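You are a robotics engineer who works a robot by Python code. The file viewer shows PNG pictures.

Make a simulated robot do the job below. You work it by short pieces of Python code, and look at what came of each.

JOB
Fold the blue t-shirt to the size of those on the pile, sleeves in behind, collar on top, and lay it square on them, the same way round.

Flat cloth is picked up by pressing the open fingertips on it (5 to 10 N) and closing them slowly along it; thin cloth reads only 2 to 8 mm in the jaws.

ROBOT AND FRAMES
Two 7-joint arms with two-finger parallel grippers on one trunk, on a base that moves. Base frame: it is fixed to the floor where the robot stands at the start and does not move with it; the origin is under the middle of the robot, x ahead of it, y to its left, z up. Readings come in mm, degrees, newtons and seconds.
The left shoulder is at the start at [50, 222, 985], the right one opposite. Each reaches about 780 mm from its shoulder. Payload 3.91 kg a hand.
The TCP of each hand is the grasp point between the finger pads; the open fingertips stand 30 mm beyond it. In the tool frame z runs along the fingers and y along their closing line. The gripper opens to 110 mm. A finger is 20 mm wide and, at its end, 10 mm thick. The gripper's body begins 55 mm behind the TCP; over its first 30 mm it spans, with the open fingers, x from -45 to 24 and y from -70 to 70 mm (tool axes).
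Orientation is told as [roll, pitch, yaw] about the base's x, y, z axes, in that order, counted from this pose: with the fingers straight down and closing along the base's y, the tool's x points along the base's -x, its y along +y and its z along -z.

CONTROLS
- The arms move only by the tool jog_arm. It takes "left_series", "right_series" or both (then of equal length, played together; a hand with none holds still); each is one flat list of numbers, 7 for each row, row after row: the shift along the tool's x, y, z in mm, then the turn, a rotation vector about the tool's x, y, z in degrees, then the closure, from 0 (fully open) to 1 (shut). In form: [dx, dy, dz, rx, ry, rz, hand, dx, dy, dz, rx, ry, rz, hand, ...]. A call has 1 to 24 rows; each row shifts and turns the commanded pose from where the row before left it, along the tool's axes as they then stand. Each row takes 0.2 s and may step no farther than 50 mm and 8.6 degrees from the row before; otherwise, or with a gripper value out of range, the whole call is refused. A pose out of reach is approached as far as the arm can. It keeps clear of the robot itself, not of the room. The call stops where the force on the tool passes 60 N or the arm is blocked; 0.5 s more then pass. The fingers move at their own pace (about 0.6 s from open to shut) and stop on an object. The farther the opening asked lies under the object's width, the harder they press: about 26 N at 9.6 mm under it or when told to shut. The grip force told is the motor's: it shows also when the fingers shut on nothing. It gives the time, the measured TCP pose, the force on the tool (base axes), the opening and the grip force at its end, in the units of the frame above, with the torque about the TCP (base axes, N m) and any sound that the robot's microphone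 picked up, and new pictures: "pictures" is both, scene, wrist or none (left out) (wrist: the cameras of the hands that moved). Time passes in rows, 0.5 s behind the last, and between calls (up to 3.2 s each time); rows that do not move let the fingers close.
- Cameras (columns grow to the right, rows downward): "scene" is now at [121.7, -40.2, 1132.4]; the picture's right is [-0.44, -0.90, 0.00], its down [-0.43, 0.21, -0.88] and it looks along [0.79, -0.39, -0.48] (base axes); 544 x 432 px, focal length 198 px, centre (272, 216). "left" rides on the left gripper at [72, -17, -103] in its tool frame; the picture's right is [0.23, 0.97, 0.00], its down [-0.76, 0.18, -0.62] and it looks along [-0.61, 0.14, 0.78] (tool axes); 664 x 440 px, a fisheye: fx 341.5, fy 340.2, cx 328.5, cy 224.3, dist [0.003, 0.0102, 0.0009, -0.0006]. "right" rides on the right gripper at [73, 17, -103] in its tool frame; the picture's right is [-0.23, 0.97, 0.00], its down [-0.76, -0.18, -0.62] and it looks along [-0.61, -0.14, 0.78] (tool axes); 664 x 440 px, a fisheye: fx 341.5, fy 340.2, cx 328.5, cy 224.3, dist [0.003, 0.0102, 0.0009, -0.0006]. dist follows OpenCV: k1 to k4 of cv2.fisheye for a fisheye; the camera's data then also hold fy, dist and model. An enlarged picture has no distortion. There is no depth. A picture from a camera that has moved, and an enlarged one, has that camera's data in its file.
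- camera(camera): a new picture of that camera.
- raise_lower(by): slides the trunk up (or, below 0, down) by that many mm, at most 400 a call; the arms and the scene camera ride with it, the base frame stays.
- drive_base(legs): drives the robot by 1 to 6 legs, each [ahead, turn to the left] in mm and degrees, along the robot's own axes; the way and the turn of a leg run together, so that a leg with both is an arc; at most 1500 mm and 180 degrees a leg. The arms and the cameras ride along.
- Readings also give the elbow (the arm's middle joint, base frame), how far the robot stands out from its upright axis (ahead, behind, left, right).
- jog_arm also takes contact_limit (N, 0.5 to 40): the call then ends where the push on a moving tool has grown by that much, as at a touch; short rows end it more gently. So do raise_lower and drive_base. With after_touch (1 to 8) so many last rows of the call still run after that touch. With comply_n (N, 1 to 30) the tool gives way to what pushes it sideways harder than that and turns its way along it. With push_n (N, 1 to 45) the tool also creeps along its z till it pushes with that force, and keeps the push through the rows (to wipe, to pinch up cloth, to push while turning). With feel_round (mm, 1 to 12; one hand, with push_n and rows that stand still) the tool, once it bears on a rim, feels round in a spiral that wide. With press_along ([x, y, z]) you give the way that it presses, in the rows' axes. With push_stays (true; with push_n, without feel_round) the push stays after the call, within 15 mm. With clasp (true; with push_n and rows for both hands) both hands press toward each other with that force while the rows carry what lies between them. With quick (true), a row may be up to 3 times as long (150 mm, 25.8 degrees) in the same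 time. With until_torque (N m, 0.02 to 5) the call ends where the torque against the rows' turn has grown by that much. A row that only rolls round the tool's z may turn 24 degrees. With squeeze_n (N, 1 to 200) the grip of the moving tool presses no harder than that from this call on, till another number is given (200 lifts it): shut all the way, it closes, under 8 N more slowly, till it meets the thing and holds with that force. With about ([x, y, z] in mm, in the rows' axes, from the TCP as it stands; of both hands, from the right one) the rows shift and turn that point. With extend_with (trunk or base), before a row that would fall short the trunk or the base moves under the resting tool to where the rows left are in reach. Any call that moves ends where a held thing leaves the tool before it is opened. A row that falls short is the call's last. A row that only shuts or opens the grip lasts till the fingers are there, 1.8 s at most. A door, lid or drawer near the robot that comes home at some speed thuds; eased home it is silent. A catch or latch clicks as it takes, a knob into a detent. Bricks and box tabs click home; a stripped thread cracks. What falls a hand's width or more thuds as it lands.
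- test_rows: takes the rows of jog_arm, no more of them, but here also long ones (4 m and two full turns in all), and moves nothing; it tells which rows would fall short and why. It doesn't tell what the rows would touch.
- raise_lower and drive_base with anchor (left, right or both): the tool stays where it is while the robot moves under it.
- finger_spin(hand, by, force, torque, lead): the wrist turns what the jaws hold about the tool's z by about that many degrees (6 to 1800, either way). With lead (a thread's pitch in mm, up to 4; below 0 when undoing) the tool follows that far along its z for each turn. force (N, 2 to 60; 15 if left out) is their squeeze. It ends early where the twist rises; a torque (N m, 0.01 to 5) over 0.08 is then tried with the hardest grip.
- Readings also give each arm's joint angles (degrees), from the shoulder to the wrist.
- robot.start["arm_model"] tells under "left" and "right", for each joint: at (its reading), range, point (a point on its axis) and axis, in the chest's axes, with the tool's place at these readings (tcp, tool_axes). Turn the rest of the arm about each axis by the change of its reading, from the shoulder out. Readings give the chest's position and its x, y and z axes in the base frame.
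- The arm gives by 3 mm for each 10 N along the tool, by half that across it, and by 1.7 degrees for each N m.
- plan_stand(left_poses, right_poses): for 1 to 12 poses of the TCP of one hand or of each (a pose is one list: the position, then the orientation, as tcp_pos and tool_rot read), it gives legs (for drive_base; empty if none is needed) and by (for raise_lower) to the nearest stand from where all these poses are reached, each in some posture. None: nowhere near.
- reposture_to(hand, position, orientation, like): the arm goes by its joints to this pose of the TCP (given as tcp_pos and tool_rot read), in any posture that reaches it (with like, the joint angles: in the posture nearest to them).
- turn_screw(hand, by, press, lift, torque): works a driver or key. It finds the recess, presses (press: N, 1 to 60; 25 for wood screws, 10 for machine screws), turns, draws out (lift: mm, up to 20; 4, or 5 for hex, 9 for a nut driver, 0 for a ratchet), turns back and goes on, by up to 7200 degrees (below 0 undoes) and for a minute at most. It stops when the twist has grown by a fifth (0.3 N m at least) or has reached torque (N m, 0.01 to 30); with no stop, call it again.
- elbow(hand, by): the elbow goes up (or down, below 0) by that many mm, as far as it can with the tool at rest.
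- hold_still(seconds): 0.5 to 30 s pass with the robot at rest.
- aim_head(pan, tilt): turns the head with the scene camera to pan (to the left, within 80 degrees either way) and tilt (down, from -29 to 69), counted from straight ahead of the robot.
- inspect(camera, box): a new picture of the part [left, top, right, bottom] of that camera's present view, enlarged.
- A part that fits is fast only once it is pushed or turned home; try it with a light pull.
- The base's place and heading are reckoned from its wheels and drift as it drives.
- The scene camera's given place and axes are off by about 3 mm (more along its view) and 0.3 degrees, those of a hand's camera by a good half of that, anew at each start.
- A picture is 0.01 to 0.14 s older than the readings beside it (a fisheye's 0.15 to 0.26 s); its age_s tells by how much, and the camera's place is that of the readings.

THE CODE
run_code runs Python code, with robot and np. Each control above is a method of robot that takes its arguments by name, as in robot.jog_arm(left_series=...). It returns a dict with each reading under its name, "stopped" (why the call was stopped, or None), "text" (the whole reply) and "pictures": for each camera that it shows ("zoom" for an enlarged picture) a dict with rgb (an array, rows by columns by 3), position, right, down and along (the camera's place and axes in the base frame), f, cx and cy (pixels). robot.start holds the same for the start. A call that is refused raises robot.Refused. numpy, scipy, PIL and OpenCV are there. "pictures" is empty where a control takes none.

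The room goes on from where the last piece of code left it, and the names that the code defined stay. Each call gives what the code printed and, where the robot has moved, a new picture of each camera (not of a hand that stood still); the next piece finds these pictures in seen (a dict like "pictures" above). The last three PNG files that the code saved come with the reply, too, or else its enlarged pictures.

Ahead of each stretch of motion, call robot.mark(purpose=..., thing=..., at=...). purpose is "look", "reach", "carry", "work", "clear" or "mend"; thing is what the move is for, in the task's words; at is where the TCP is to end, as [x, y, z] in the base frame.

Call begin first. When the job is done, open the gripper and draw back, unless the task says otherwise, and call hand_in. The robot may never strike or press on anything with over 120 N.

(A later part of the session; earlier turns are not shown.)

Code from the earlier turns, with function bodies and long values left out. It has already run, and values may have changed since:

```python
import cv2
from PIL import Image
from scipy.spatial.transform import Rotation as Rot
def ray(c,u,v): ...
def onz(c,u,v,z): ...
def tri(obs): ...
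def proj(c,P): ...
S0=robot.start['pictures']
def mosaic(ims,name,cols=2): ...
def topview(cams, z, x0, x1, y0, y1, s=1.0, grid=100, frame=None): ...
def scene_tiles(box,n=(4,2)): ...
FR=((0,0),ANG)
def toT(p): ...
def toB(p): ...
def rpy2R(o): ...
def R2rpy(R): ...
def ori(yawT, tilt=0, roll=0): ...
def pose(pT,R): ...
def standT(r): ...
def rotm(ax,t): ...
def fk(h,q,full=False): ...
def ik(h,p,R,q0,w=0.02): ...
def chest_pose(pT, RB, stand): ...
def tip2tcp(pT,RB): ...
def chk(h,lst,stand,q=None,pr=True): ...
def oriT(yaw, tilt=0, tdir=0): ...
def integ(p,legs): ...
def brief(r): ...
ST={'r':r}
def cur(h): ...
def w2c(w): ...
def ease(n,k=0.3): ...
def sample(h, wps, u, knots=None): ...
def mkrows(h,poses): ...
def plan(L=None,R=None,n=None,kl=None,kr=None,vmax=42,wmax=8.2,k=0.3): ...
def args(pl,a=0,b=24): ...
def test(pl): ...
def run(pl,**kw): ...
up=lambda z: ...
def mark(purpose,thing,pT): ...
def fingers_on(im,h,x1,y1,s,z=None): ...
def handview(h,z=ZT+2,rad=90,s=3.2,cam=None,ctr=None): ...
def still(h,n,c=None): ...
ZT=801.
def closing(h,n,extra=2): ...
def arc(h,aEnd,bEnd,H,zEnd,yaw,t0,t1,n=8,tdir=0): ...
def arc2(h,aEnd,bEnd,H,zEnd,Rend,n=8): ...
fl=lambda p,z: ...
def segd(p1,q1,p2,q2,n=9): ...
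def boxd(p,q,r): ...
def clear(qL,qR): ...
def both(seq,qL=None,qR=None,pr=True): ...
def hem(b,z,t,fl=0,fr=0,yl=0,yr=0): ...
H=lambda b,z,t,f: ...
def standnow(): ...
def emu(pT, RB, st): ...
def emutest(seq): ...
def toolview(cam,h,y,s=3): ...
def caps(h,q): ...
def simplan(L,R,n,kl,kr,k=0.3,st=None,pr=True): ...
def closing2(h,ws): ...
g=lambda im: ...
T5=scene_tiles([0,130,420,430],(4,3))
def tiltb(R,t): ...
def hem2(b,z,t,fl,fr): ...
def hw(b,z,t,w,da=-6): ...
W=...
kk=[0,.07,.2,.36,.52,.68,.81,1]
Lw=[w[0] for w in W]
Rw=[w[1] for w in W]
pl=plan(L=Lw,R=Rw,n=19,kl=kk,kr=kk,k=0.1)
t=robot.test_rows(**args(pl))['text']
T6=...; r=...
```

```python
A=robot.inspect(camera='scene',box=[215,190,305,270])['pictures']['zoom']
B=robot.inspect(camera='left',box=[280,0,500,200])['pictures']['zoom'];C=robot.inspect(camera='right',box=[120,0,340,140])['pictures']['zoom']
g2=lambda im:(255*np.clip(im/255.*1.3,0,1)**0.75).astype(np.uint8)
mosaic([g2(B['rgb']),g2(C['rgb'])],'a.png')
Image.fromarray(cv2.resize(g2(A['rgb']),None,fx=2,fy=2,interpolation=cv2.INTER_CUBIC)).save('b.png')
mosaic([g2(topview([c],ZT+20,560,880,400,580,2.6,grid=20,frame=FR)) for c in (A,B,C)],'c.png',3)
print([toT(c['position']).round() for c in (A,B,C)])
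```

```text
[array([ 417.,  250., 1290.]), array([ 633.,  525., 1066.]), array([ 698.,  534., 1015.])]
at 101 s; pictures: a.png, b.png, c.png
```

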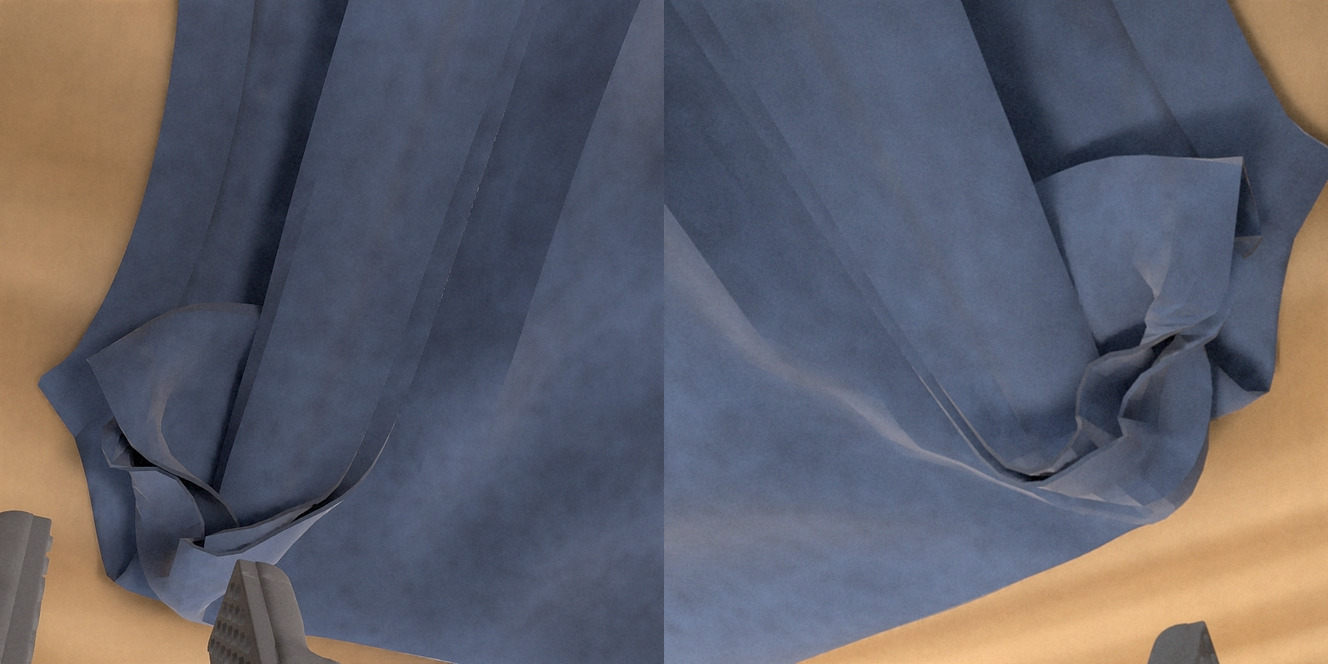

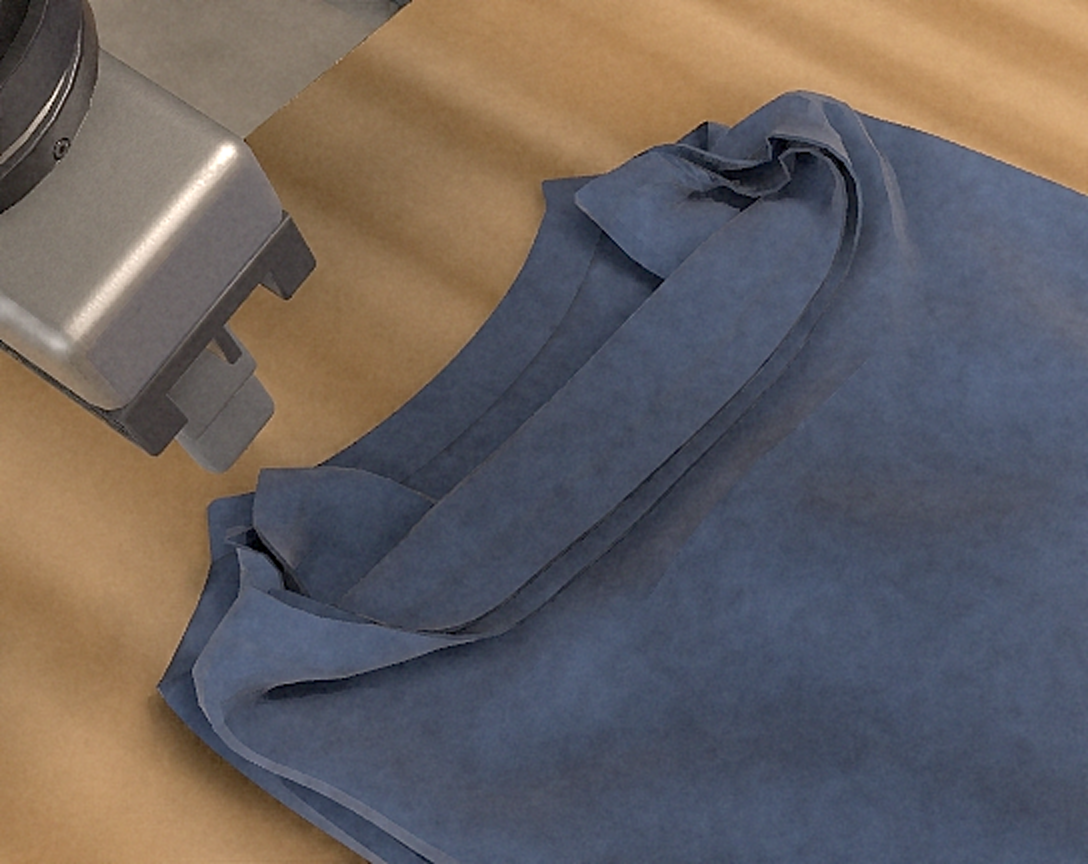

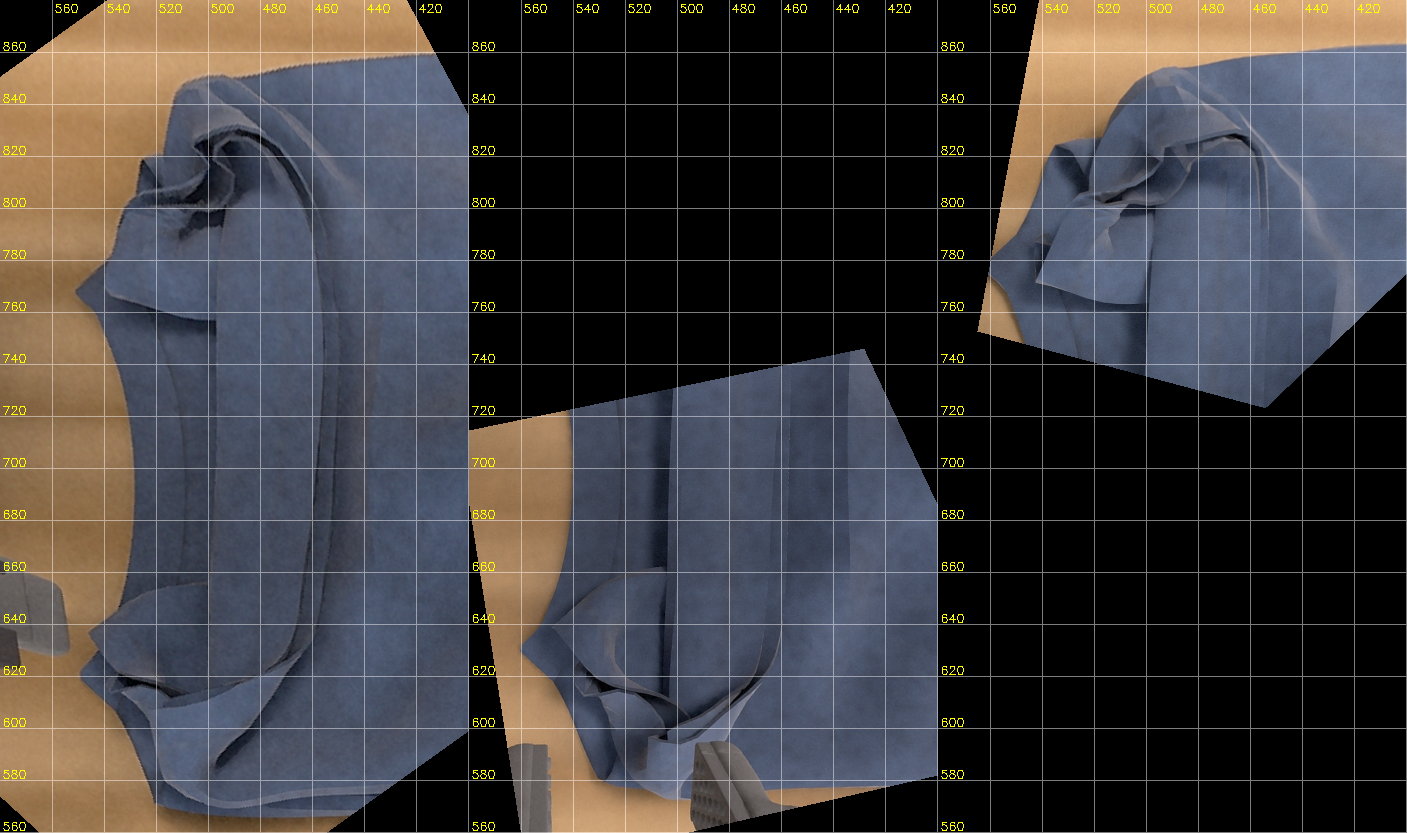

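```python
O=oriT(0,6,0)
Rw=[([770,455,ZT+85],oriT(0,14,0),1),([712,428,ZT+34],O,1),([708,436,ZT+13],O,1),([707,490,ZT+12.5],O,1),([706,548,ZT+12],O,1),([708,562,ZT+40],O,1),([715,550,ZT+95],O,w2c(30))]
kr=[0,.16,.32,.41,.59,.78,.88,1]
OLh=oriT(180,10,0)
Lw=[([478,480,ZT+120],OLh,w2c(45)),([478,480,ZT+120],OLh,w2c(45))];kl=[0,.28,1]
o=simplan(Lw,Rw,24,kl,kr,k=0.1)
pl=plan(L=Lw,R=Rw,n=24,kl=kl,kr=kr,k=0.1)
t=robot.test_rows(**args(pl))['text'];print(t)
if t.startswith('every') and o[:,2].min()>15:
    mark('mend','the blue t-shirt: smooth the hem',[712,550,ZT+125])
    r=run(pl)
    T6=scene_tiles([150,150,480,400],(3,3))
    Image.fromarray(g2(topview(T6,ZT+14,480,980,100,660,2,grid=50,frame=FR))).save('b.png')
```

```text
[[  0.   0.   0.   0.   0.   0.   0.   0.   0.   0.   0.   0.   0.   0.
    0.   0.   0.   0.   0.   0.   0.   0.   0.   0.]
 [  0.   0.   0.   0.   0.   0.   0.   0.   0.   0.   0.   0.   0.   0.
    0.   0.   0.   0.   0.   0.   0.   0.   0.   0.]
 [ 46.  55.  70.  84.  94.  98.  99. 101. 102. 101.  98.  95.  93.  93.
   93.  93.  93.  93.  91.  91.  92.  88.  80.  75.]
 [ 53.  56.  59.  61.  62.  63.  64.  64.  62.  61.  59.  56.  53.  49.
   46.  42.  38.  34.  32.  31.  32.  34.  36.  38.]]
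rows 24 v 27.8 w 2.8
every row is in reach
left T [473.4 479.9 951.1] rot [-0.1, 9.9, 156.9] F [1.2, -0.5, -0.7] w 42.9 gf 0.0 q [  86.   46.  -94.  135. -104.   80.   46.]
right T [711.7 549.5 926.1] rot [0.0, -6.0, -23.1] F [0.3, -1.1, 0.7] w 30.5 gf 0.0 q [  90.    2. -104.   59.  -88.   80.  -79.]
base [322.7 178.1] 44.5 chest z 1172.4 clock 106.6 stopped None
  >> left joints allow a turn about the tool's z of: [220.0, -130.0]
  >> right joints allow a turn about the tool's z of: [250.0, -90.0]
left tip [478.5 480.  921.5]
right tip [714.8 549.5 896.3]
at 107 s; pictures: scene, right, left, b.png
```

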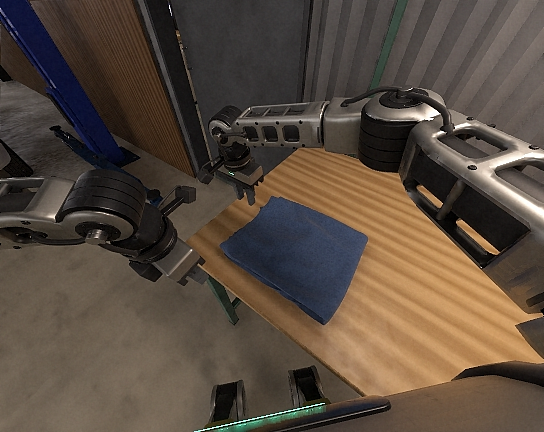

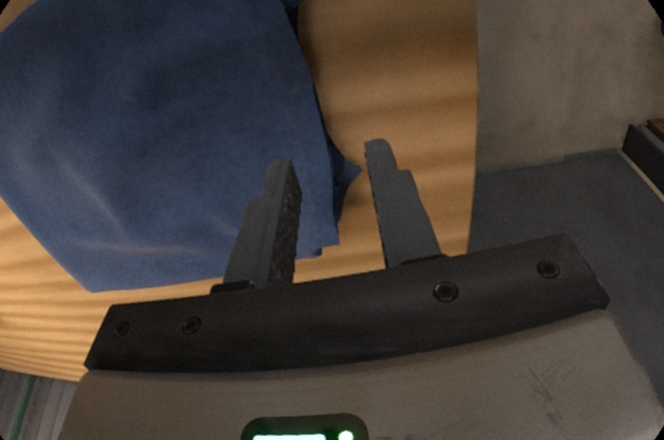

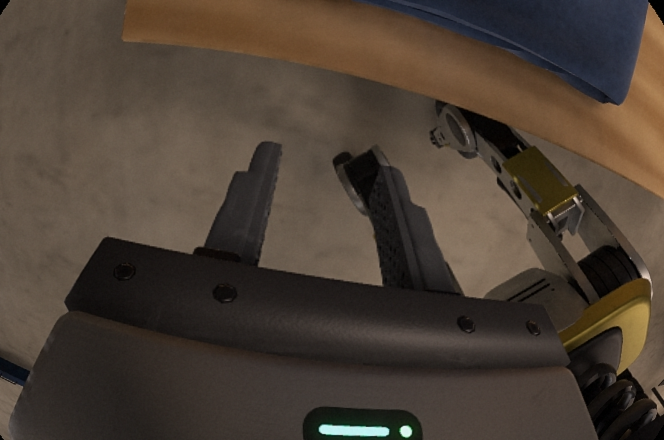

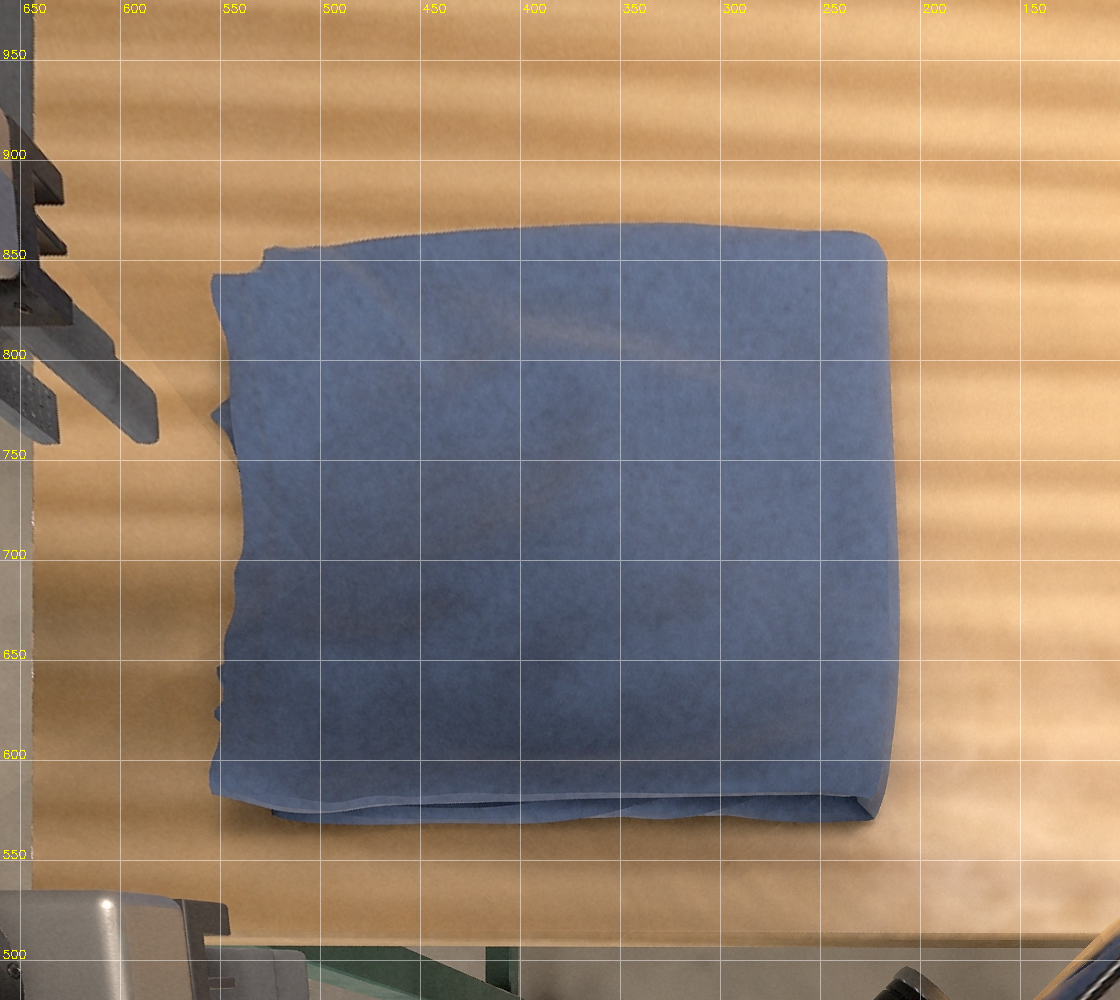

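```python
def pair(ca,cb,z,psi,f,t=0,half=109.5,spl=0):
    # psi: turn of the pair from the pick-up (left near, right far); f: lean toward +a at pick-up; t: lean toward -b at pick-up
    Rz=Rot.from_euler('z',psi,degrees=True).as_matrix()
    l=Rz@[-half,0,0]+[ca,cb,z];r_=Rz@[half,0,0]+[ca,cb,z]
    return (l,Rz@tiltb(oriT(180,f+spl,0),t)),(r_,Rz@tiltb(oriT(0,f-spl,0),t))
def lay(f,tend=-28):
    return [pair(813,-185,1200,-180,f,0),pair(813,-370,1030,-180,f,tend*.5),pair(813,-520,882,-180,f,tend),pair(813,-560,875,-180,f,0)]
qa=np.array([100,10,-100,70,-80,85,-120.]);qb=np.array([100,40,-105,110,-85,80,50.])
res=[]
import itertools,time
t0=time.time()
for (ar,th),br,f in itertools.product([(385,0),(355,-15),(335,-30),(325,-45)],(-300,-380,-460),(-10,-22)):
    st=(ar,br,th,1230)
    o=both([(st,*p) for p in lay(f)],qa,qb,pr=False)
    print(st,f,'errL',o[:,0].round(),'errR',o[:,1].round(),'arms %.0f chest %.0f'%(o[:,2].min(),o[:,3].min()))
print(time.time()-t0)
```

```text
(385, -300, 0, 1230) -10 errL [ 0.  0.  9. 93.] errR [0. 0. 0. 0.] arms 26 chest 8
(385, -300, 0, 1230) -22 errL [ 0.  0.  0. 81.] errR [0. 0. 0. 0.] arms 37 chest 6
(385, -380, 0, 1230) -10 errL [ 0.  0.  0. 41.] errR [6. 0. 0. 0.] arms 12 chest -2
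(385, -380, 0, 1230) -22 errL [ 0.  0.  0. 26.] errR [6. 0. 0. 0.] arms 30 chest -4
(385, -460, 0, 1230) -10 errL [0. 0. 0. 0.] errR [64.  0.  0.  0.] arms 33 chest -2
(385, -460, 0, 1230) -22 errL [0. 0. 0. 0.] errR [64.  0.  0.  0.] arms 50 chest -3
(355, -300, -15, 1230) -10 errL [ 0.  0.  0. 45.] errR [3. 0. 0. 0.] arms 10 chest -3
(355, -300, -15, 1230) -22 errL [ 0.  0.  0. 30.] errR [0. 0. 0. 0.] arms 40 chest 0
(355, -380, -15, 1230) -10 errL [0. 0. 0. 0.] errR [59.  0.  0.  0.] arms 33 chest -4
(355, -380, -15, 1230) -22 errL [0. 0. 0. 0.] errR [53.  0.  0.  0.] arms 53 chest -5
(355, -460, -15, 1230) -10 errL [0. 0. 0. 0.] errR [118.  27.   0.   0.] arms 33 chest -4
(355, -460, -15, 1230) -22 errL [0. 0. 0. 0.] errR [112.  24.   0.   0.] arms 53 chest -6
(335, -300, -30, 1230) -10 errL [0. 0. 0. 8.] errR [57.  0.  0.  0.] arms 27 chest -5
(335, -300, -30, 1230) -22 errL [0. 0. 0. 0.] errR [44.  0.  0.  0.] arms 48 chest -8
(335, -380, -30, 1230) -10 errL [0. 0. 0. 0.] errR [111.  29.   0.   0.] arms 33 chest -8
(335, -380, -30, 1230) -22 errL [0. 0. 0. 0.] errR [100.  18.   0.   0.] arms 39 chest -14
(335, -460, -30, 1230) -10 errL [0. 0. 0. 0.] errR [168.  84.  11.   0.] arms 33 chest -14
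(335, -460, -30, 1230) -22 errL [0. 0. 0. 0.] errR [159.  76.   0.   0.] arms 35 chest -20
(325, -300, -45, 1230) -10 errL [13.  0.  0.  0.] errR [105.  35.   0.   0.] arms 29 chest -16
(325, -300, -45, 1230) -22 errL [0. 0. 0. 0.] errR [88. 17.  0.  0.] arms 21 chest -20
(325, -380, -45, 1230) -10 errL [0. 0. 0. 0.] errR [154.  85.  19.   0.] arms 13 chest -36
(325, -380, -45, 1230) -22 errL [0. 0. 0. 0.] errR [138.  70.   0.   0.] arms 9 chest -47
(325, -460, -45, 1230) -10 errL [0. 0. 0. 0.] errR [204. 139.  63.   0.] arms 2 chest -45
(325, -460, -45, 1230) -22 errL [0. 0. 0. 0.] errR [189. 126.  41.   0.] arms 2 chest -45
9.236085653305054
at 107 s; pictures: none, as the robot has not moved
```

```python
def lay(f,t0=26,t1=26):
    return [pair(813,-185,1200,-180,f,t0),pair(813,-370,1030,-180,f,(t0+t1)/2),pair(813,-520,882,-180,f,t1),pair(813,-560,875,-180,f,8)]
for (ar,th),br,f,cz in itertools.product([(385,0),(365,-10),(345,-22)],(-360,-420,-480),(-14,-22),(1230,)):
    st=(ar,br,th,cz)
    o=both([(st,*p) for p in lay(f)],qa,qb,pr=False)
    print(st,f,'errL',o[:,0].round(),'errR',o[:,1].round(),'arms %.0f chest %.0f'%(o[:,2].min(),o[:,3].min()))
# room to the right: shelf post and table leg
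c=S0['scene']
print('leg foot R',toT(onz(c,432,383,0)).round(),'leg foot L',toT(onz(c,128,403,0)).round(),'shelf foot',toT(onz(c,417,315,0)).round())
Image.fromarray(cv2.resize(T5[0]['rgb'],None,fx=2,fy=2,interpolation=cv2.INTER_CUBIC)).save('a.png')
Image.fromarray(cv2.resize(S0['scene']['rgb'],None,fx=2,fy=2,interpolation=cv2.INTER_CUBIC)).save('b.png')
```

```text
(385, -360, 0, 1230) -14 errL [ 0.  0. 82. 67.] errR [0. 0. 0. 0.] arms 28 chest 8
(385, -360, 0, 1230) -22 errL [ 0.  0. 72. 58.] errR [0. 8. 0. 0.] arms 30 chest 7
(385, -420, 0, 1230) -14 errL [ 0.  0. 45. 29.] errR [0. 0. 0. 0.] arms 14 chest 8
(385, -420, 0, 1230) -22 errL [ 0.  0. 33. 19.] errR [0. 0. 0. 0.] arms 23 chest 7
(385, -480, 0, 1230) -14 errL [0. 0. 9. 0.] errR [11.  0.  0.  0.] arms 7 chest -1
(385, -480, 0, 1230) -22 errL [0. 0. 0. 0.] errR [15.  0.  0.  0.] arms 13 chest -2
(365, -360, -10, 1230) -14 errL [ 0.  0. 50. 35.] errR [0. 0. 0. 0.] arms 25 chest 8
(365, -360, -10, 1230) -22 errL [ 0.  0. 39. 25.] errR [0. 0. 0. 0.] arms 33 chest 8
(365, -420, -10, 1230) -14 errL [ 0.  0. 15.  0.] errR [1. 0. 0. 0.] arms 10 chest -1
(365, -420, -10, 1230) -22 errL [0. 0. 2. 0.] errR [3. 0. 0. 0.] arms 14 chest -3
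(365, -480, -10, 1230) -14 errL [0. 0. 0. 0.] errR [48.  0.  0.  0.] arms 24 chest -1
(365, -480, -10, 1230) -22 errL [0. 0. 0. 0.] errR [50.  0.  0.  0.] arms 32 chest -2
(345, -360, -22, 1230) -14 errL [ 0.  0. 18.  4.] errR [2. 0. 0. 0.] arms 17 chest -2
(345, -360, -22, 1230) -22 errL [0. 0. 5. 0.] errR [0. 0. 0. 0.] arms 18 chest 0
(345, -420, -22, 1230) -14 errL [0. 0. 0. 0.] errR [47.  0.  0.  0.] arms 26 chest -2
(345, -420, -22, 1230) -22 errL [0. 0. 0. 0.] errR [45.  0.  0.  0.] arms 27 chest -3
(345, -480, -22, 1230) -14 errL [0. 0. 0. 0.] errR [95.  0.  0.  0.] arms 34 chest -2
(345, -480, -22, 1230) -22 errL [0. 0. 0. 0.] errR [94.  0.  0.  0.] arms 39 chest -3
leg foot R [ 534. -761.    0.] leg foot L [532. 621.   0.] shelf foot [ 875. -932.    0.]
at 107 s; pictures: a.png, b.png
```

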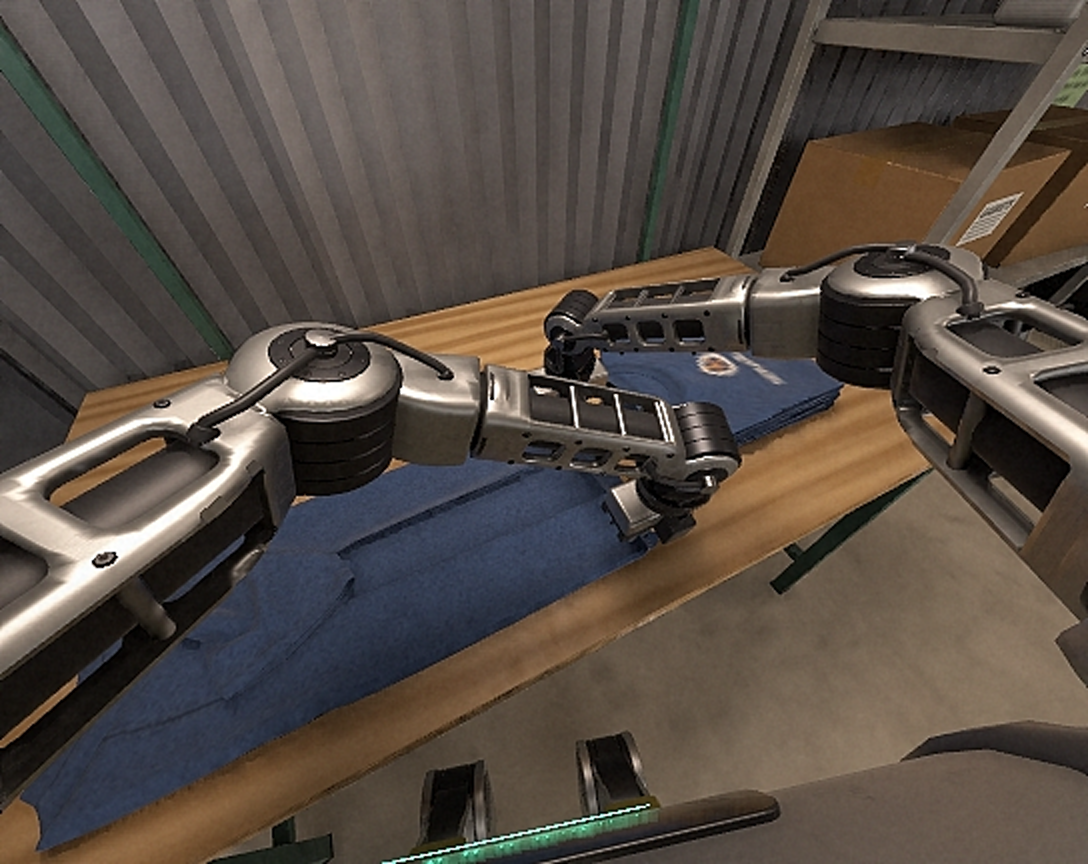

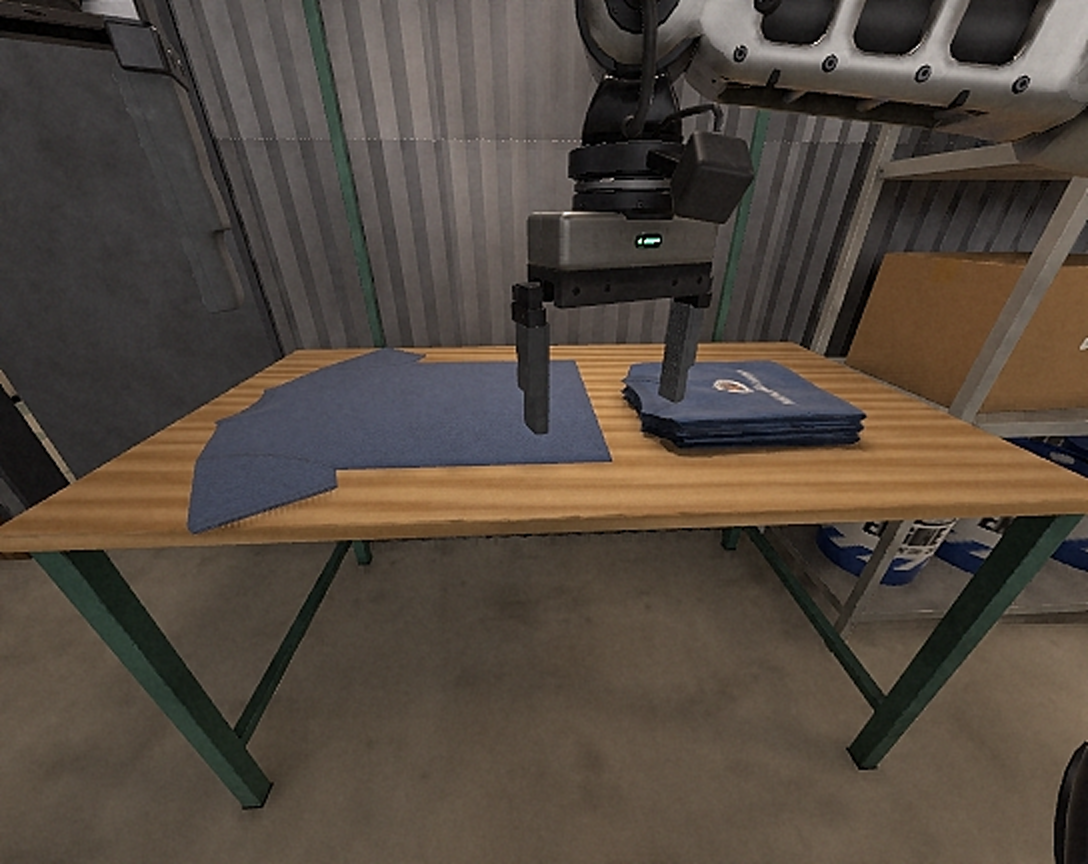

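```python
f=-15
for cz in (1172,1235):
  for th in (8,):
    s=(322,178,th,1172);s2=(322,178,th,cz)
    def rel(x,y,z,psi,t,st): 
        c_,s_=np.cos(np.radians(st[2])),np.sin(np.radians(st[2]))
        return pair(st[0]+c_*x-s_*y,st[1]+s_*x+c_*y,z,psi+st[2],f,t)
    s3=(365,-410,-10,cz)
    seq=[(s,*pair(716,260,ZT+80,0,f,-10)),(s,*pair(716,236,ZT+8,0,f,-10)),(s2,*pair(716,260,1000,0,f,-10)),(s2,*pair(716,260,1215,0,f,-5))]
    seq+=[(s2,*rel(400,y,1215,p,0,s2)) for p,y in ((-30,10),(-60,0),(-90,0))]
    seq+=[(s3,*rel(410,y,1215,p,t,s3)) for p,y,t in ((-115,80,8),(-145,190,18))]+[(s3,*pair(813,-185,1210,-180,f,28)),(s3,*pair(813,-370,1030,-180,f,24)),((365,-410,-10,1140),*pair(813,-520,882,-180,f,20))]
    both(seq,np.array([100,20,-105,110,-85,80,80.]),np.array([90,15,-105,70,-85,75,-110.]))
```

```text
(322, 178, 8, 1172) [606. 260. 881.] err 0 0 arms 41 chest 39 [  93.   13. -109.  107.  -78.   83.   84.] [  83.    3.  -96.   48.  -73.   83. -131.]
(322, 178, 8, 1172) [606. 236. 809.] err 0 0 arms 41 chest 40 [  85.    6. -114.   98.  -85.   78.   84.] [  76.    5.  -98.   45.  -75.   77. -136.]
(322, 178, 8, 1172) [ 606.  260. 1000.] err 0 0 arms 41 chest 40 [104.  16. -97. 109. -64.  94.  85.] [  95.    5.  -91.   51.  -68.   93. -126.]
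(322, 178, 8, 1172) [ 606.  260. 1215.] err 0 20 arms 22 chest 15 [127.  16. -86.  90. -40. 112.  76.] [ 125.  -15. -144.   18.   -9.  112. -142.]
(322, 178, 8, 1172) [ 615.  285. 1215.] err 0 0 arms 41 chest 26 [130.  20. -90.  91. -40. 112.  49.] [ 130.   -6. -144.   30.  -11.  111. -123.]
(322, 178, 8, 1172) [ 651.  320. 1215.] err 0 0 arms 41 chest 49 [ 137.   19. -101.   88.  -45.  112.    8.] [ 147.   11. -144.   68.  -12.   91.  -93.]
(322, 178, 8, 1172) [ 703.  342. 1215.] err 0 0 arms 41 chest 56 [ 134.   18. -102.   83.  -56.  112.  -29.] [ 161.   21. -144.   92.  -15.   77.  -58.]
(365, -410, -10, 1172) [ 845. -313. 1215.] err 0 0 arms 41 chest 45 [ 135.   21. -112.   74.  -62.  112.  -72.] [ 166.    9. -143.   94.   -1.   71.  -30.]
(365, -410, -10, 1172) [ 901. -248. 1215.] err 0 0 arms 41 chest 10 [ 133.   24. -115.   68.  -74.  112. -115.] [ 167.   -5. -130.   89.    8.   59.   13.]
(365, -410, -10, 1172) [ 922. -185. 1210.] err 0 0 arms 2 chest -29 [ 136.   34. -119.   79.  -85.  106. -142.] [ 155.  -20. -109.   72.  -19.   51.   68.]
(365, -410, -10, 1172) [ 922. -370. 1030.] err 0 0 arms 41 chest 20 [ 114.   11. -117.   75.  -85.   92. -116.] [ 152.   -5. -131.  119.  -29.   14.   63.]
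(365, -410, -10, 1140) [ 922. -520.  882.] err 0 0 arms 41 chest 10 [  92.  -19. -119.   33.  -87.   86. -120.] [ 123.   27. -139.  131. -110.   27.  102.]
(322, 178, 8, 1172) [606. 260. 881.] err 0 0 arms 41 chest 39 [  93.   13. -109.  107.  -78.   83.   84.] [  83.    3.  -96.   48.  -73.   83. -131.]
(322, 178, 8, 1172) [606. 236. 809.] err 0 0 arms 41 chest 40 [  85.    6. -114.   98.  -85.   78.   84.] [  76.    5.  -98.   45.  -75.   77. -136.]
(322, 178, 8, 1235) [ 606.  260. 1000.] err 0 0 arms 41 chest 40 [  98.   15. -103.  109.  -72.   88.   85.] [  89.    5.  -94.   51.  -70.   87. -128.]
(322, 178, 8, 1235) [ 606.  260. 1215.] err 0 1 arms 33 chest 16 [117.  18. -84.  99. -47. 107.  81.] [ 115.  -14. -124.   16.  -32.  112. -140.]
(322, 178, 8, 1235) [ 615.  285. 1215.] err 0 0 arms 41 chest 37 [113.  21. -79. 100. -51. 112.  59.] [ 126.    3. -128.   48.  -28.   99. -115.]
(322, 178, 8, 1235) [ 651.  320. 1215.] err 0 0 arms 41 chest 57 [121.  23. -90.  98. -56. 112.  18.] [ 141.   18. -137.   78.  -23.   81.  -87.]
(322, 178, 8, 1235) [ 703.  342. 1215.] err 0 0 arms 41 chest 61 [121.  22. -92.  92. -66. 112. -20.] [ 157.   24. -144.  101.  -21.   67.  -56.]
(365, -410, -10, 1235) [ 845. -313. 1215.] err 0 0 arms 41 chest 48 [ 122.   27. -101.   83.  -72.  112.  -63.] [ 161.   11. -142.  103.   -6.   59.  -28.]
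(365, -410, -10, 1235) [ 901. -248. 1215.] err 0 0 arms 41 chest -4 [ 122.   31. -105.   78.  -83.  112. -107.] [ 167.   -9. -134.   98.   15.   48.    6.]
(365, -410, -10, 1235) [ 922. -185. 1210.] err 0 0 arms 12 chest -18 [ 124.   39. -110.   87.  -94.  107. -135.] [ 149.  -20. -108.   80.  -33.   42.   78.]
(365, -410, -10, 1235) [ 922. -370. 1030.] err 0 0 arms 41 chest 3 [ 102.   13. -110.   76.  -97.   93. -112.] [ 147.  -14. -137.  120.  -58.    2.   91.]
(365, -410, -10, 1140) [ 922. -520.  882.] err 0 0 arms 41 chest 11 [  89.  -18. -109.   33.  -97.   89. -120.] [ 127.   22. -144.  131. -113.   21.  108.]
at 107 s; pictures: none, as the robot has not moved
```

```python
mark('reach','the folded t-shirt: its fold',[627,327,951])
r=robot.drive_base(legs=[[0,-36]]);ST['r']=r;brief(r)
T7=scene_tiles([100,190,330,400],(2,2))
Image.fromarray(g2(topview(T7,ZT+14,480,980,100,660,2,grid=50,frame=FR))).save('b.png')
cl=robot.camera(camera='left')['pictures']['left'];cr=robot.camera(camera='right')['pictures']['right']
mosaic([g2(topview([c],ZT+13,540,900,160,400,2.4,grid=20,frame=FR)) for c in (cl,cr)],'c.png')
print([toT(c['position']).round() for c in (T7[0],cl,cr)])
```

```text
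left T [622.6 335.3 951.1] rot [-0.1, 9.9, 121.1] F [1.7, -0.8, -0.4] w 42.9 gf 0.1 q [  86.   46.  -94.  135. -104.   80.   46.]
right T [856.8 253.3 925.9] rot [0.0, -6.0, -58.9] F [-1.7, -0.3, 0.4] w 30.5 gf 0.0 q [  90.    2. -104.   58.  -88.   80.  -79.]
base [323.  178.4] 8.4 chest z 1172.4 clock 108.8 stopped None
[array([ 442.,  183., 1290.]), array([ 677.,  320., 1066.]), array([ 798.,  316., 1023.])]
at 109 s; pictures: scene, right, left, b.png, c.png
```

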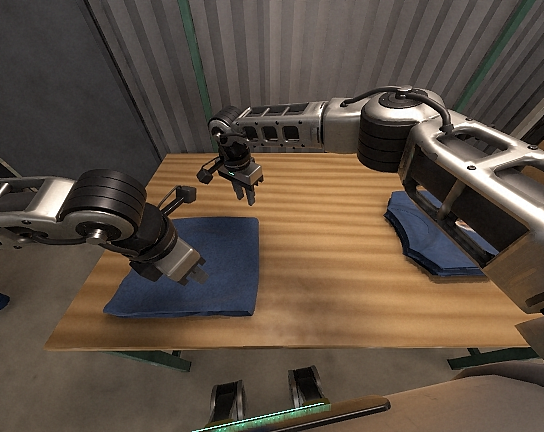

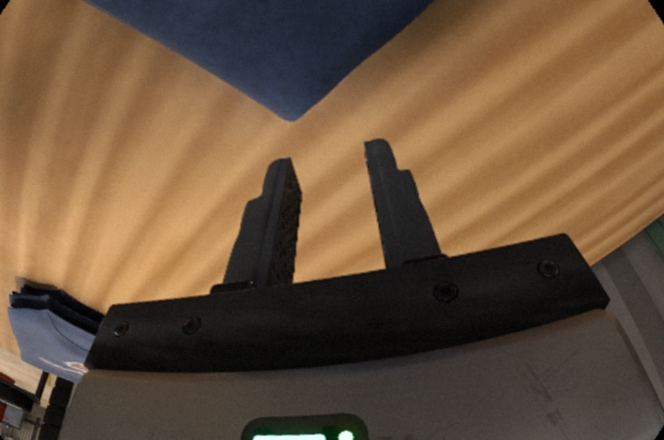

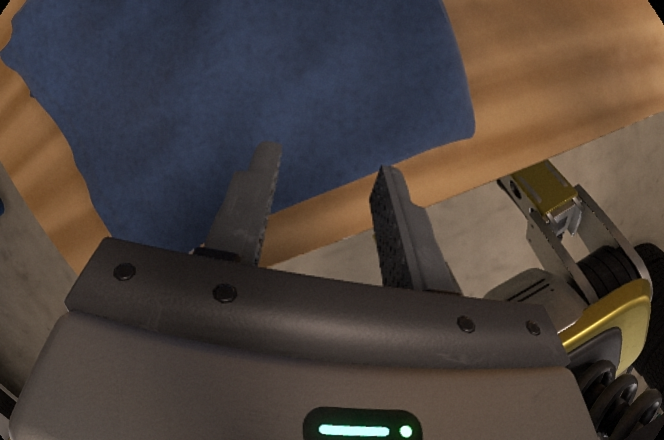

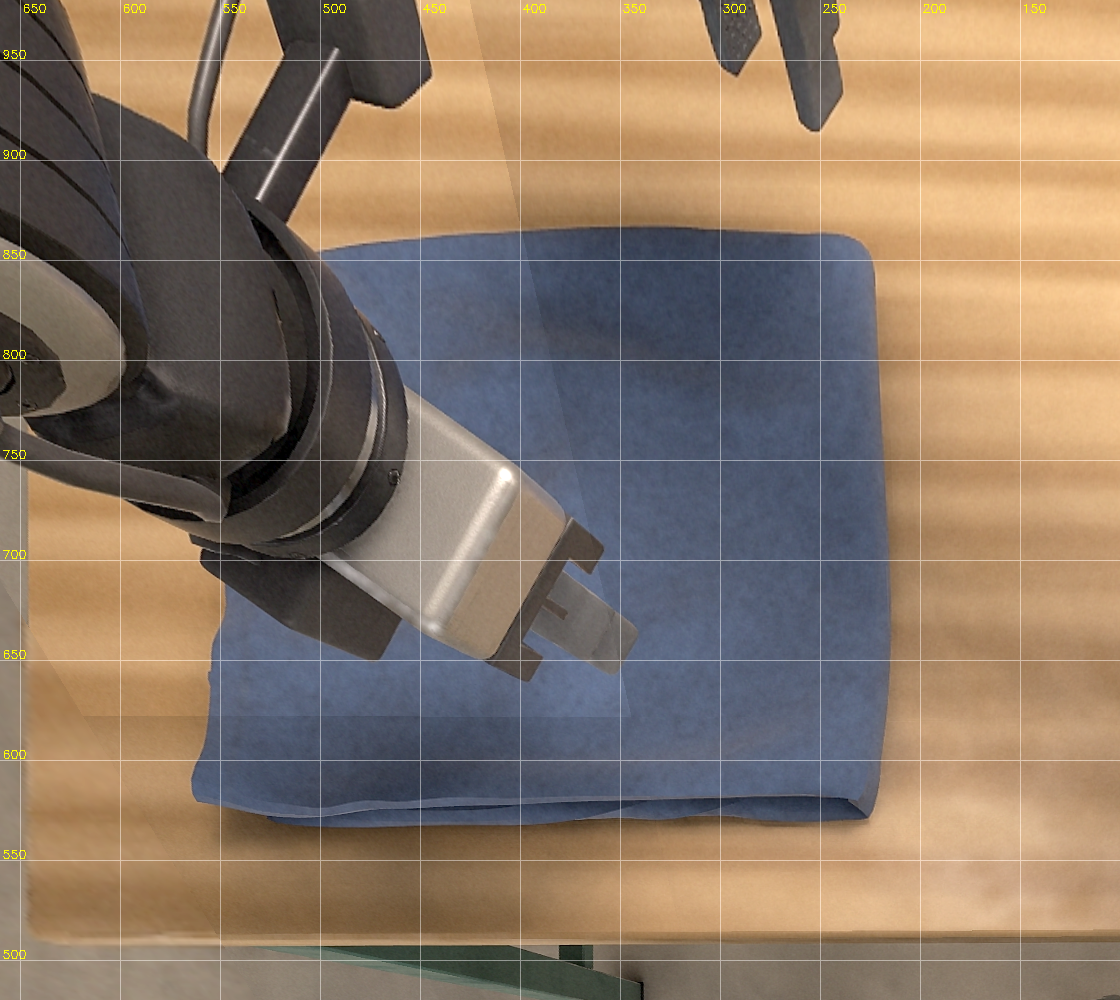

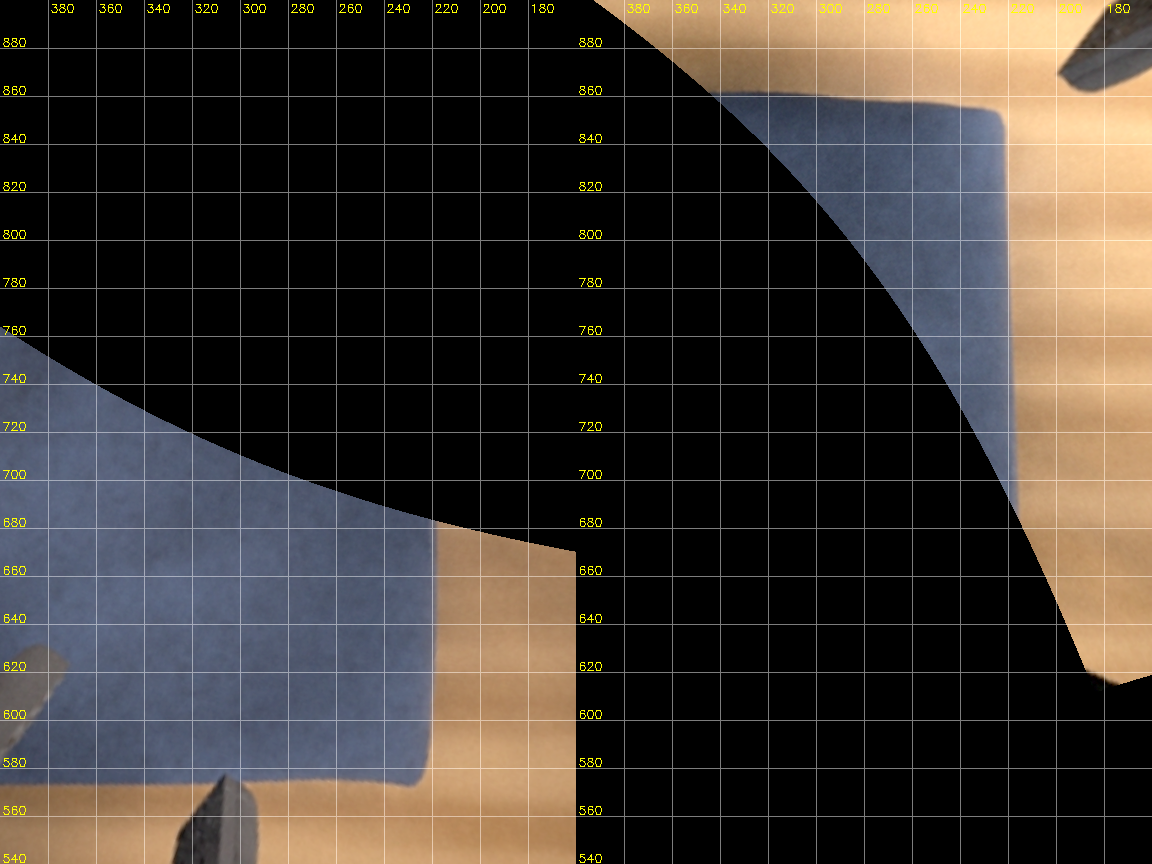

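```python
f=-15
OL=tiltb(oriT(180,f,0),-7);OR=tiltb(oriT(0,f,0),-7)
GL=np.array([607,235,808.2]);GR=np.array([823,237.5,808.2])
Lw=[(GL+[6,-3,50],tiltb(oriT(176,f+3,0),-6),w2c(41)),(GL+[2,-1,7],OL,w2c(41))]
Rw=[(GR+[12,-3,50],tiltb(oriT(-4,f+3,0),-6),w2c(41)),(GR+[2,-1,7],OR,w2c(41))]
kk=[0,.7,1]
o=simplan(Lw,Rw,12,kk,kk)
pl=plan(L=Lw,R=Rw,n=12,kl=kk,kr=kk)
t=robot.test_rows(**args(pl))['text'];print(t)
if t.startswith('every') and o[:,2].min()>12:
    mark('reach','the folded t-shirt: its fold',tip2tcp(GL,OL))
    r=run(pl)
    o={h:still(h,6) for h in ('left','right')}
    for h in o: o[h][:2,2]=1.5
    r=run(o,push_n=8)
    B=robot.inspect(camera='left',box=[220,50,460,280])['pictures']['zoom'];C=robot.inspect(camera='right',box=[210,50,450,280])['pictures']['zoom']
    A=robot.inspect(camera='scene',box=[215,250,305,330])['pictures']['zoom']
    mosaic([g2(B['rgb']),g2(C['rgb']),g2(A['rgb'])],'a.png',3)
```

```text
[[ 0.  0.  0.  0.  0.  0.  0.  0.  0.  0.  0.  0.]
 [ 0.  0.  0.  0.  0.  0.  0.  0.  0.  0.  0.  0.]
 [69. 61. 52. 44. 38. 35. 35. 38. 39. 39. 39. 39.]
 [38. 39. 41. 43. 44. 44. 44. 42. 42. 41. 40. 39.]]
rows 12 v 22.8 w 6.1
every row is in reach
left T [616.7 230.2 843.8] rot [-7.5, -14.8, 158.5] F [0.1, -1.3, 0.7] w 40.0 gf 0.0 q [  73.   11. -100.  100.  -95.   89.   82.]
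right T [832.5 232.4 843.4] rot [7.4, 14.8, -21.5] F [0.2, 0.4, 1.4] w 41.6 gf 0.0 q [  76.    5.  -97.   47.  -78.   79. -132.]
base [323.  178.4] 8.4 chest z 1172.4 clock 111.8 stopped None
  >> left joints allow a turn about the tool's z of: [250.0, -90.0]
  >> right joints allow a turn about the tool's z of: [310.0, -40.0]
left tip [609.  233.9 815. ]
right tip [824.7 236.1 814.6]
left T [614.7 230.7 836. ] rot [-7.5, -14.7, 158.5] F [0.0, -1.4, 4.9] w 40.0 gf 0.4 q [  72.   11. -101.  100.  -96.   88.   82.]
right T [830.9 233.5 837. ] rot [7.7, 14.6, -21.5] F [-0.7, -2.0, 6.0] w 41.6 gf 0.2 q [  76.    5.  -97.   46.  -79.   78. -133.]
base [323.  178.4] 8.4 chest z 1172.5 clock 113.5 stopped None
  >> left joints allow a turn about the tool's z of: [250.0, -90.0]
  >> right joints allow a turn about the tool's z of: [310.0, -40.0]
left tip [607.  234.3 807.2]
right tip [823.3 237.3 808.2]
at 113 s; pictures: scene, right, left, a.png
```

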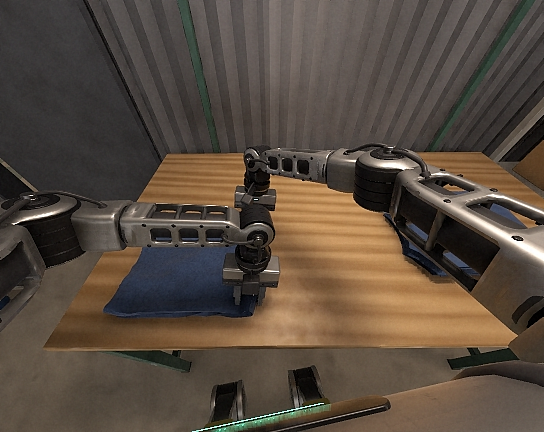

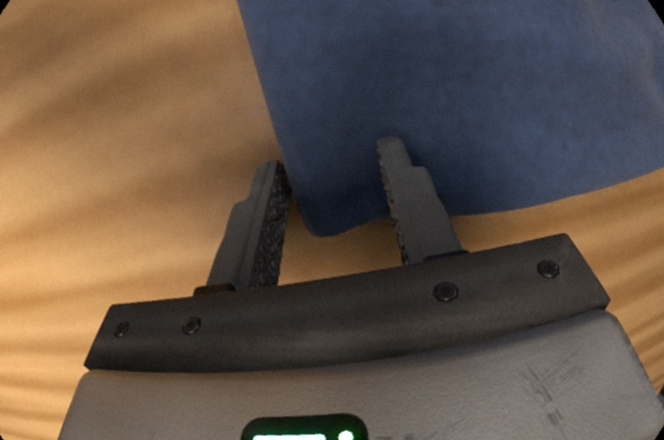

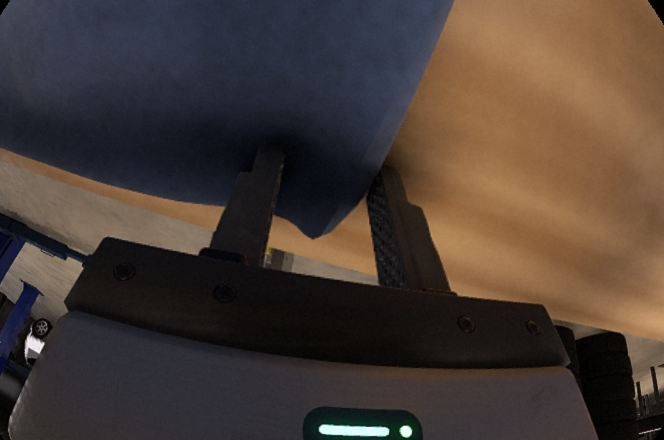

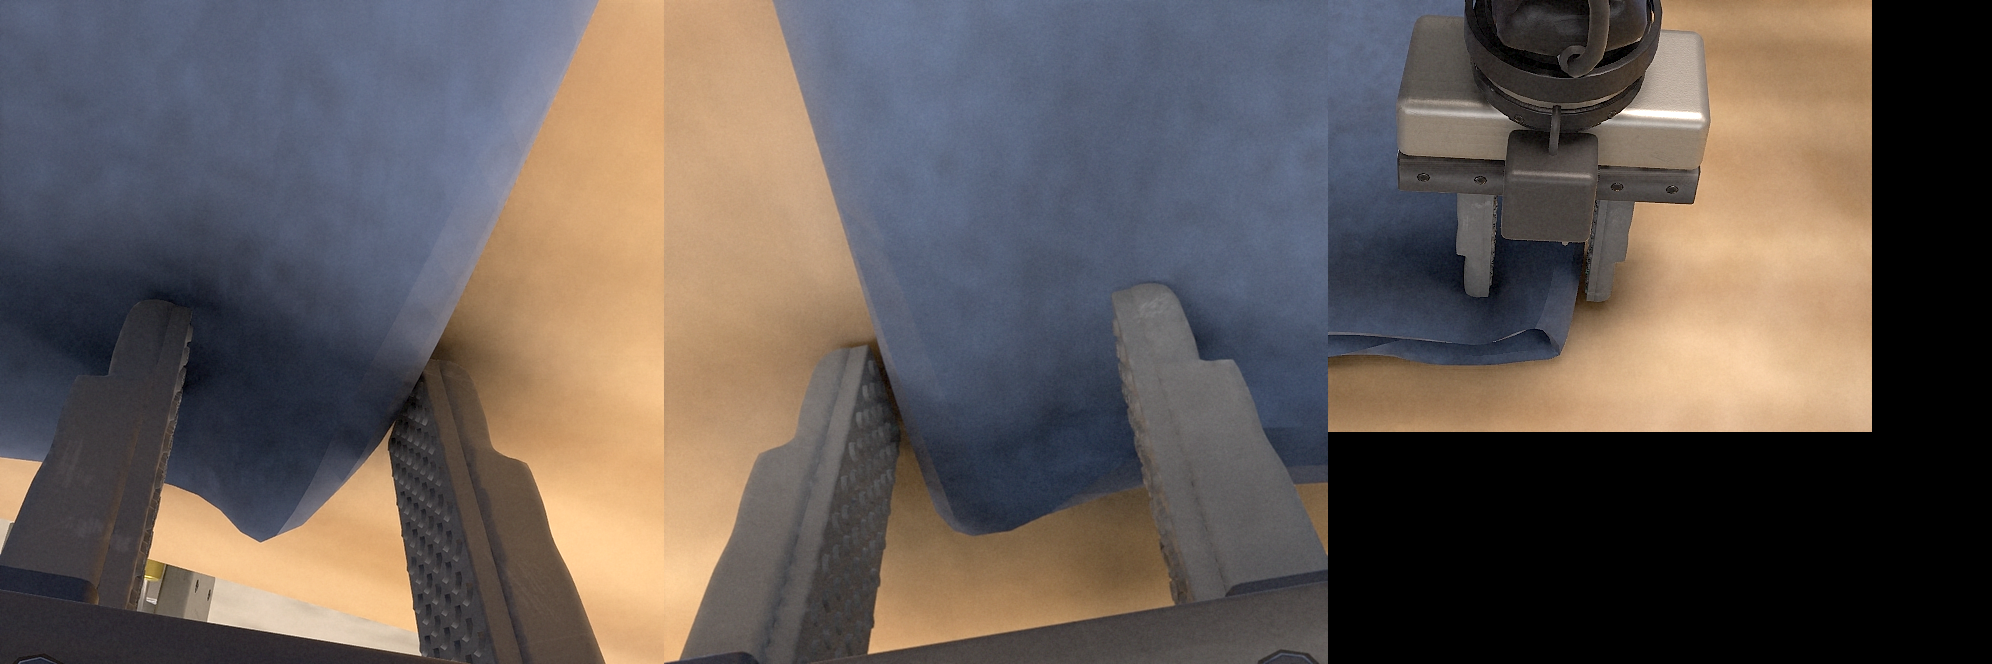

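```python
mark('work','the folded t-shirt: pinch its fold',tip2tcp(GL,OL))
r=run({h:closing2(h,[35,29,23,17,0,0]) for h in ('left','right')},push_n=7)
B=robot.inspect(camera='left',box=[220,50,460,280])['pictures']['zoom'];C=robot.inspect(camera='right',box=[210,50,450,280])['pictures']['zoom']
A=robot.inspect(camera='scene',box=[215,250,305,330])['pictures']['zoom']
mosaic([g2(B['rgb']),g2(C['rgb']),g2(A['rgb'])],'a.png',3)
T7=scene_tiles([100,190,330,400],(2,2))
Image.fromarray(g2(topview(T7,ZT+14,480,980,100,660,2,grid=50,frame=FR))).save('b.png')
```

```text
left T [614.7 229.9 838.6] rot [-7.3, -14.7, 158.3] F [-0.1, -3.8, 8.1] w 8.9 gf 17.0 q [  72.   11. -101.  100.  -96.   88.   82.]
right T [830.  234.  838.9] rot [7.3, 14.9, -21.6] F [-2.6, 0.0, 10.0] w 8.4 gf 23.5 q [  76.    4.  -97.   46.  -78.   79. -133.]
base [323.  178.4] 8.4 chest z 1172.4 clock 115.8 stopped None
  >> left joints allow a turn about the tool's z of: [250.0, -90.0]
  >> right joints allow a turn about the tool's z of: [310.0, -40.0]
left tip [607.  233.5 809.8]
right tip [822.3 237.6 810.1]
at 117 s; pictures: scene, right, left, a.png, b.png
```

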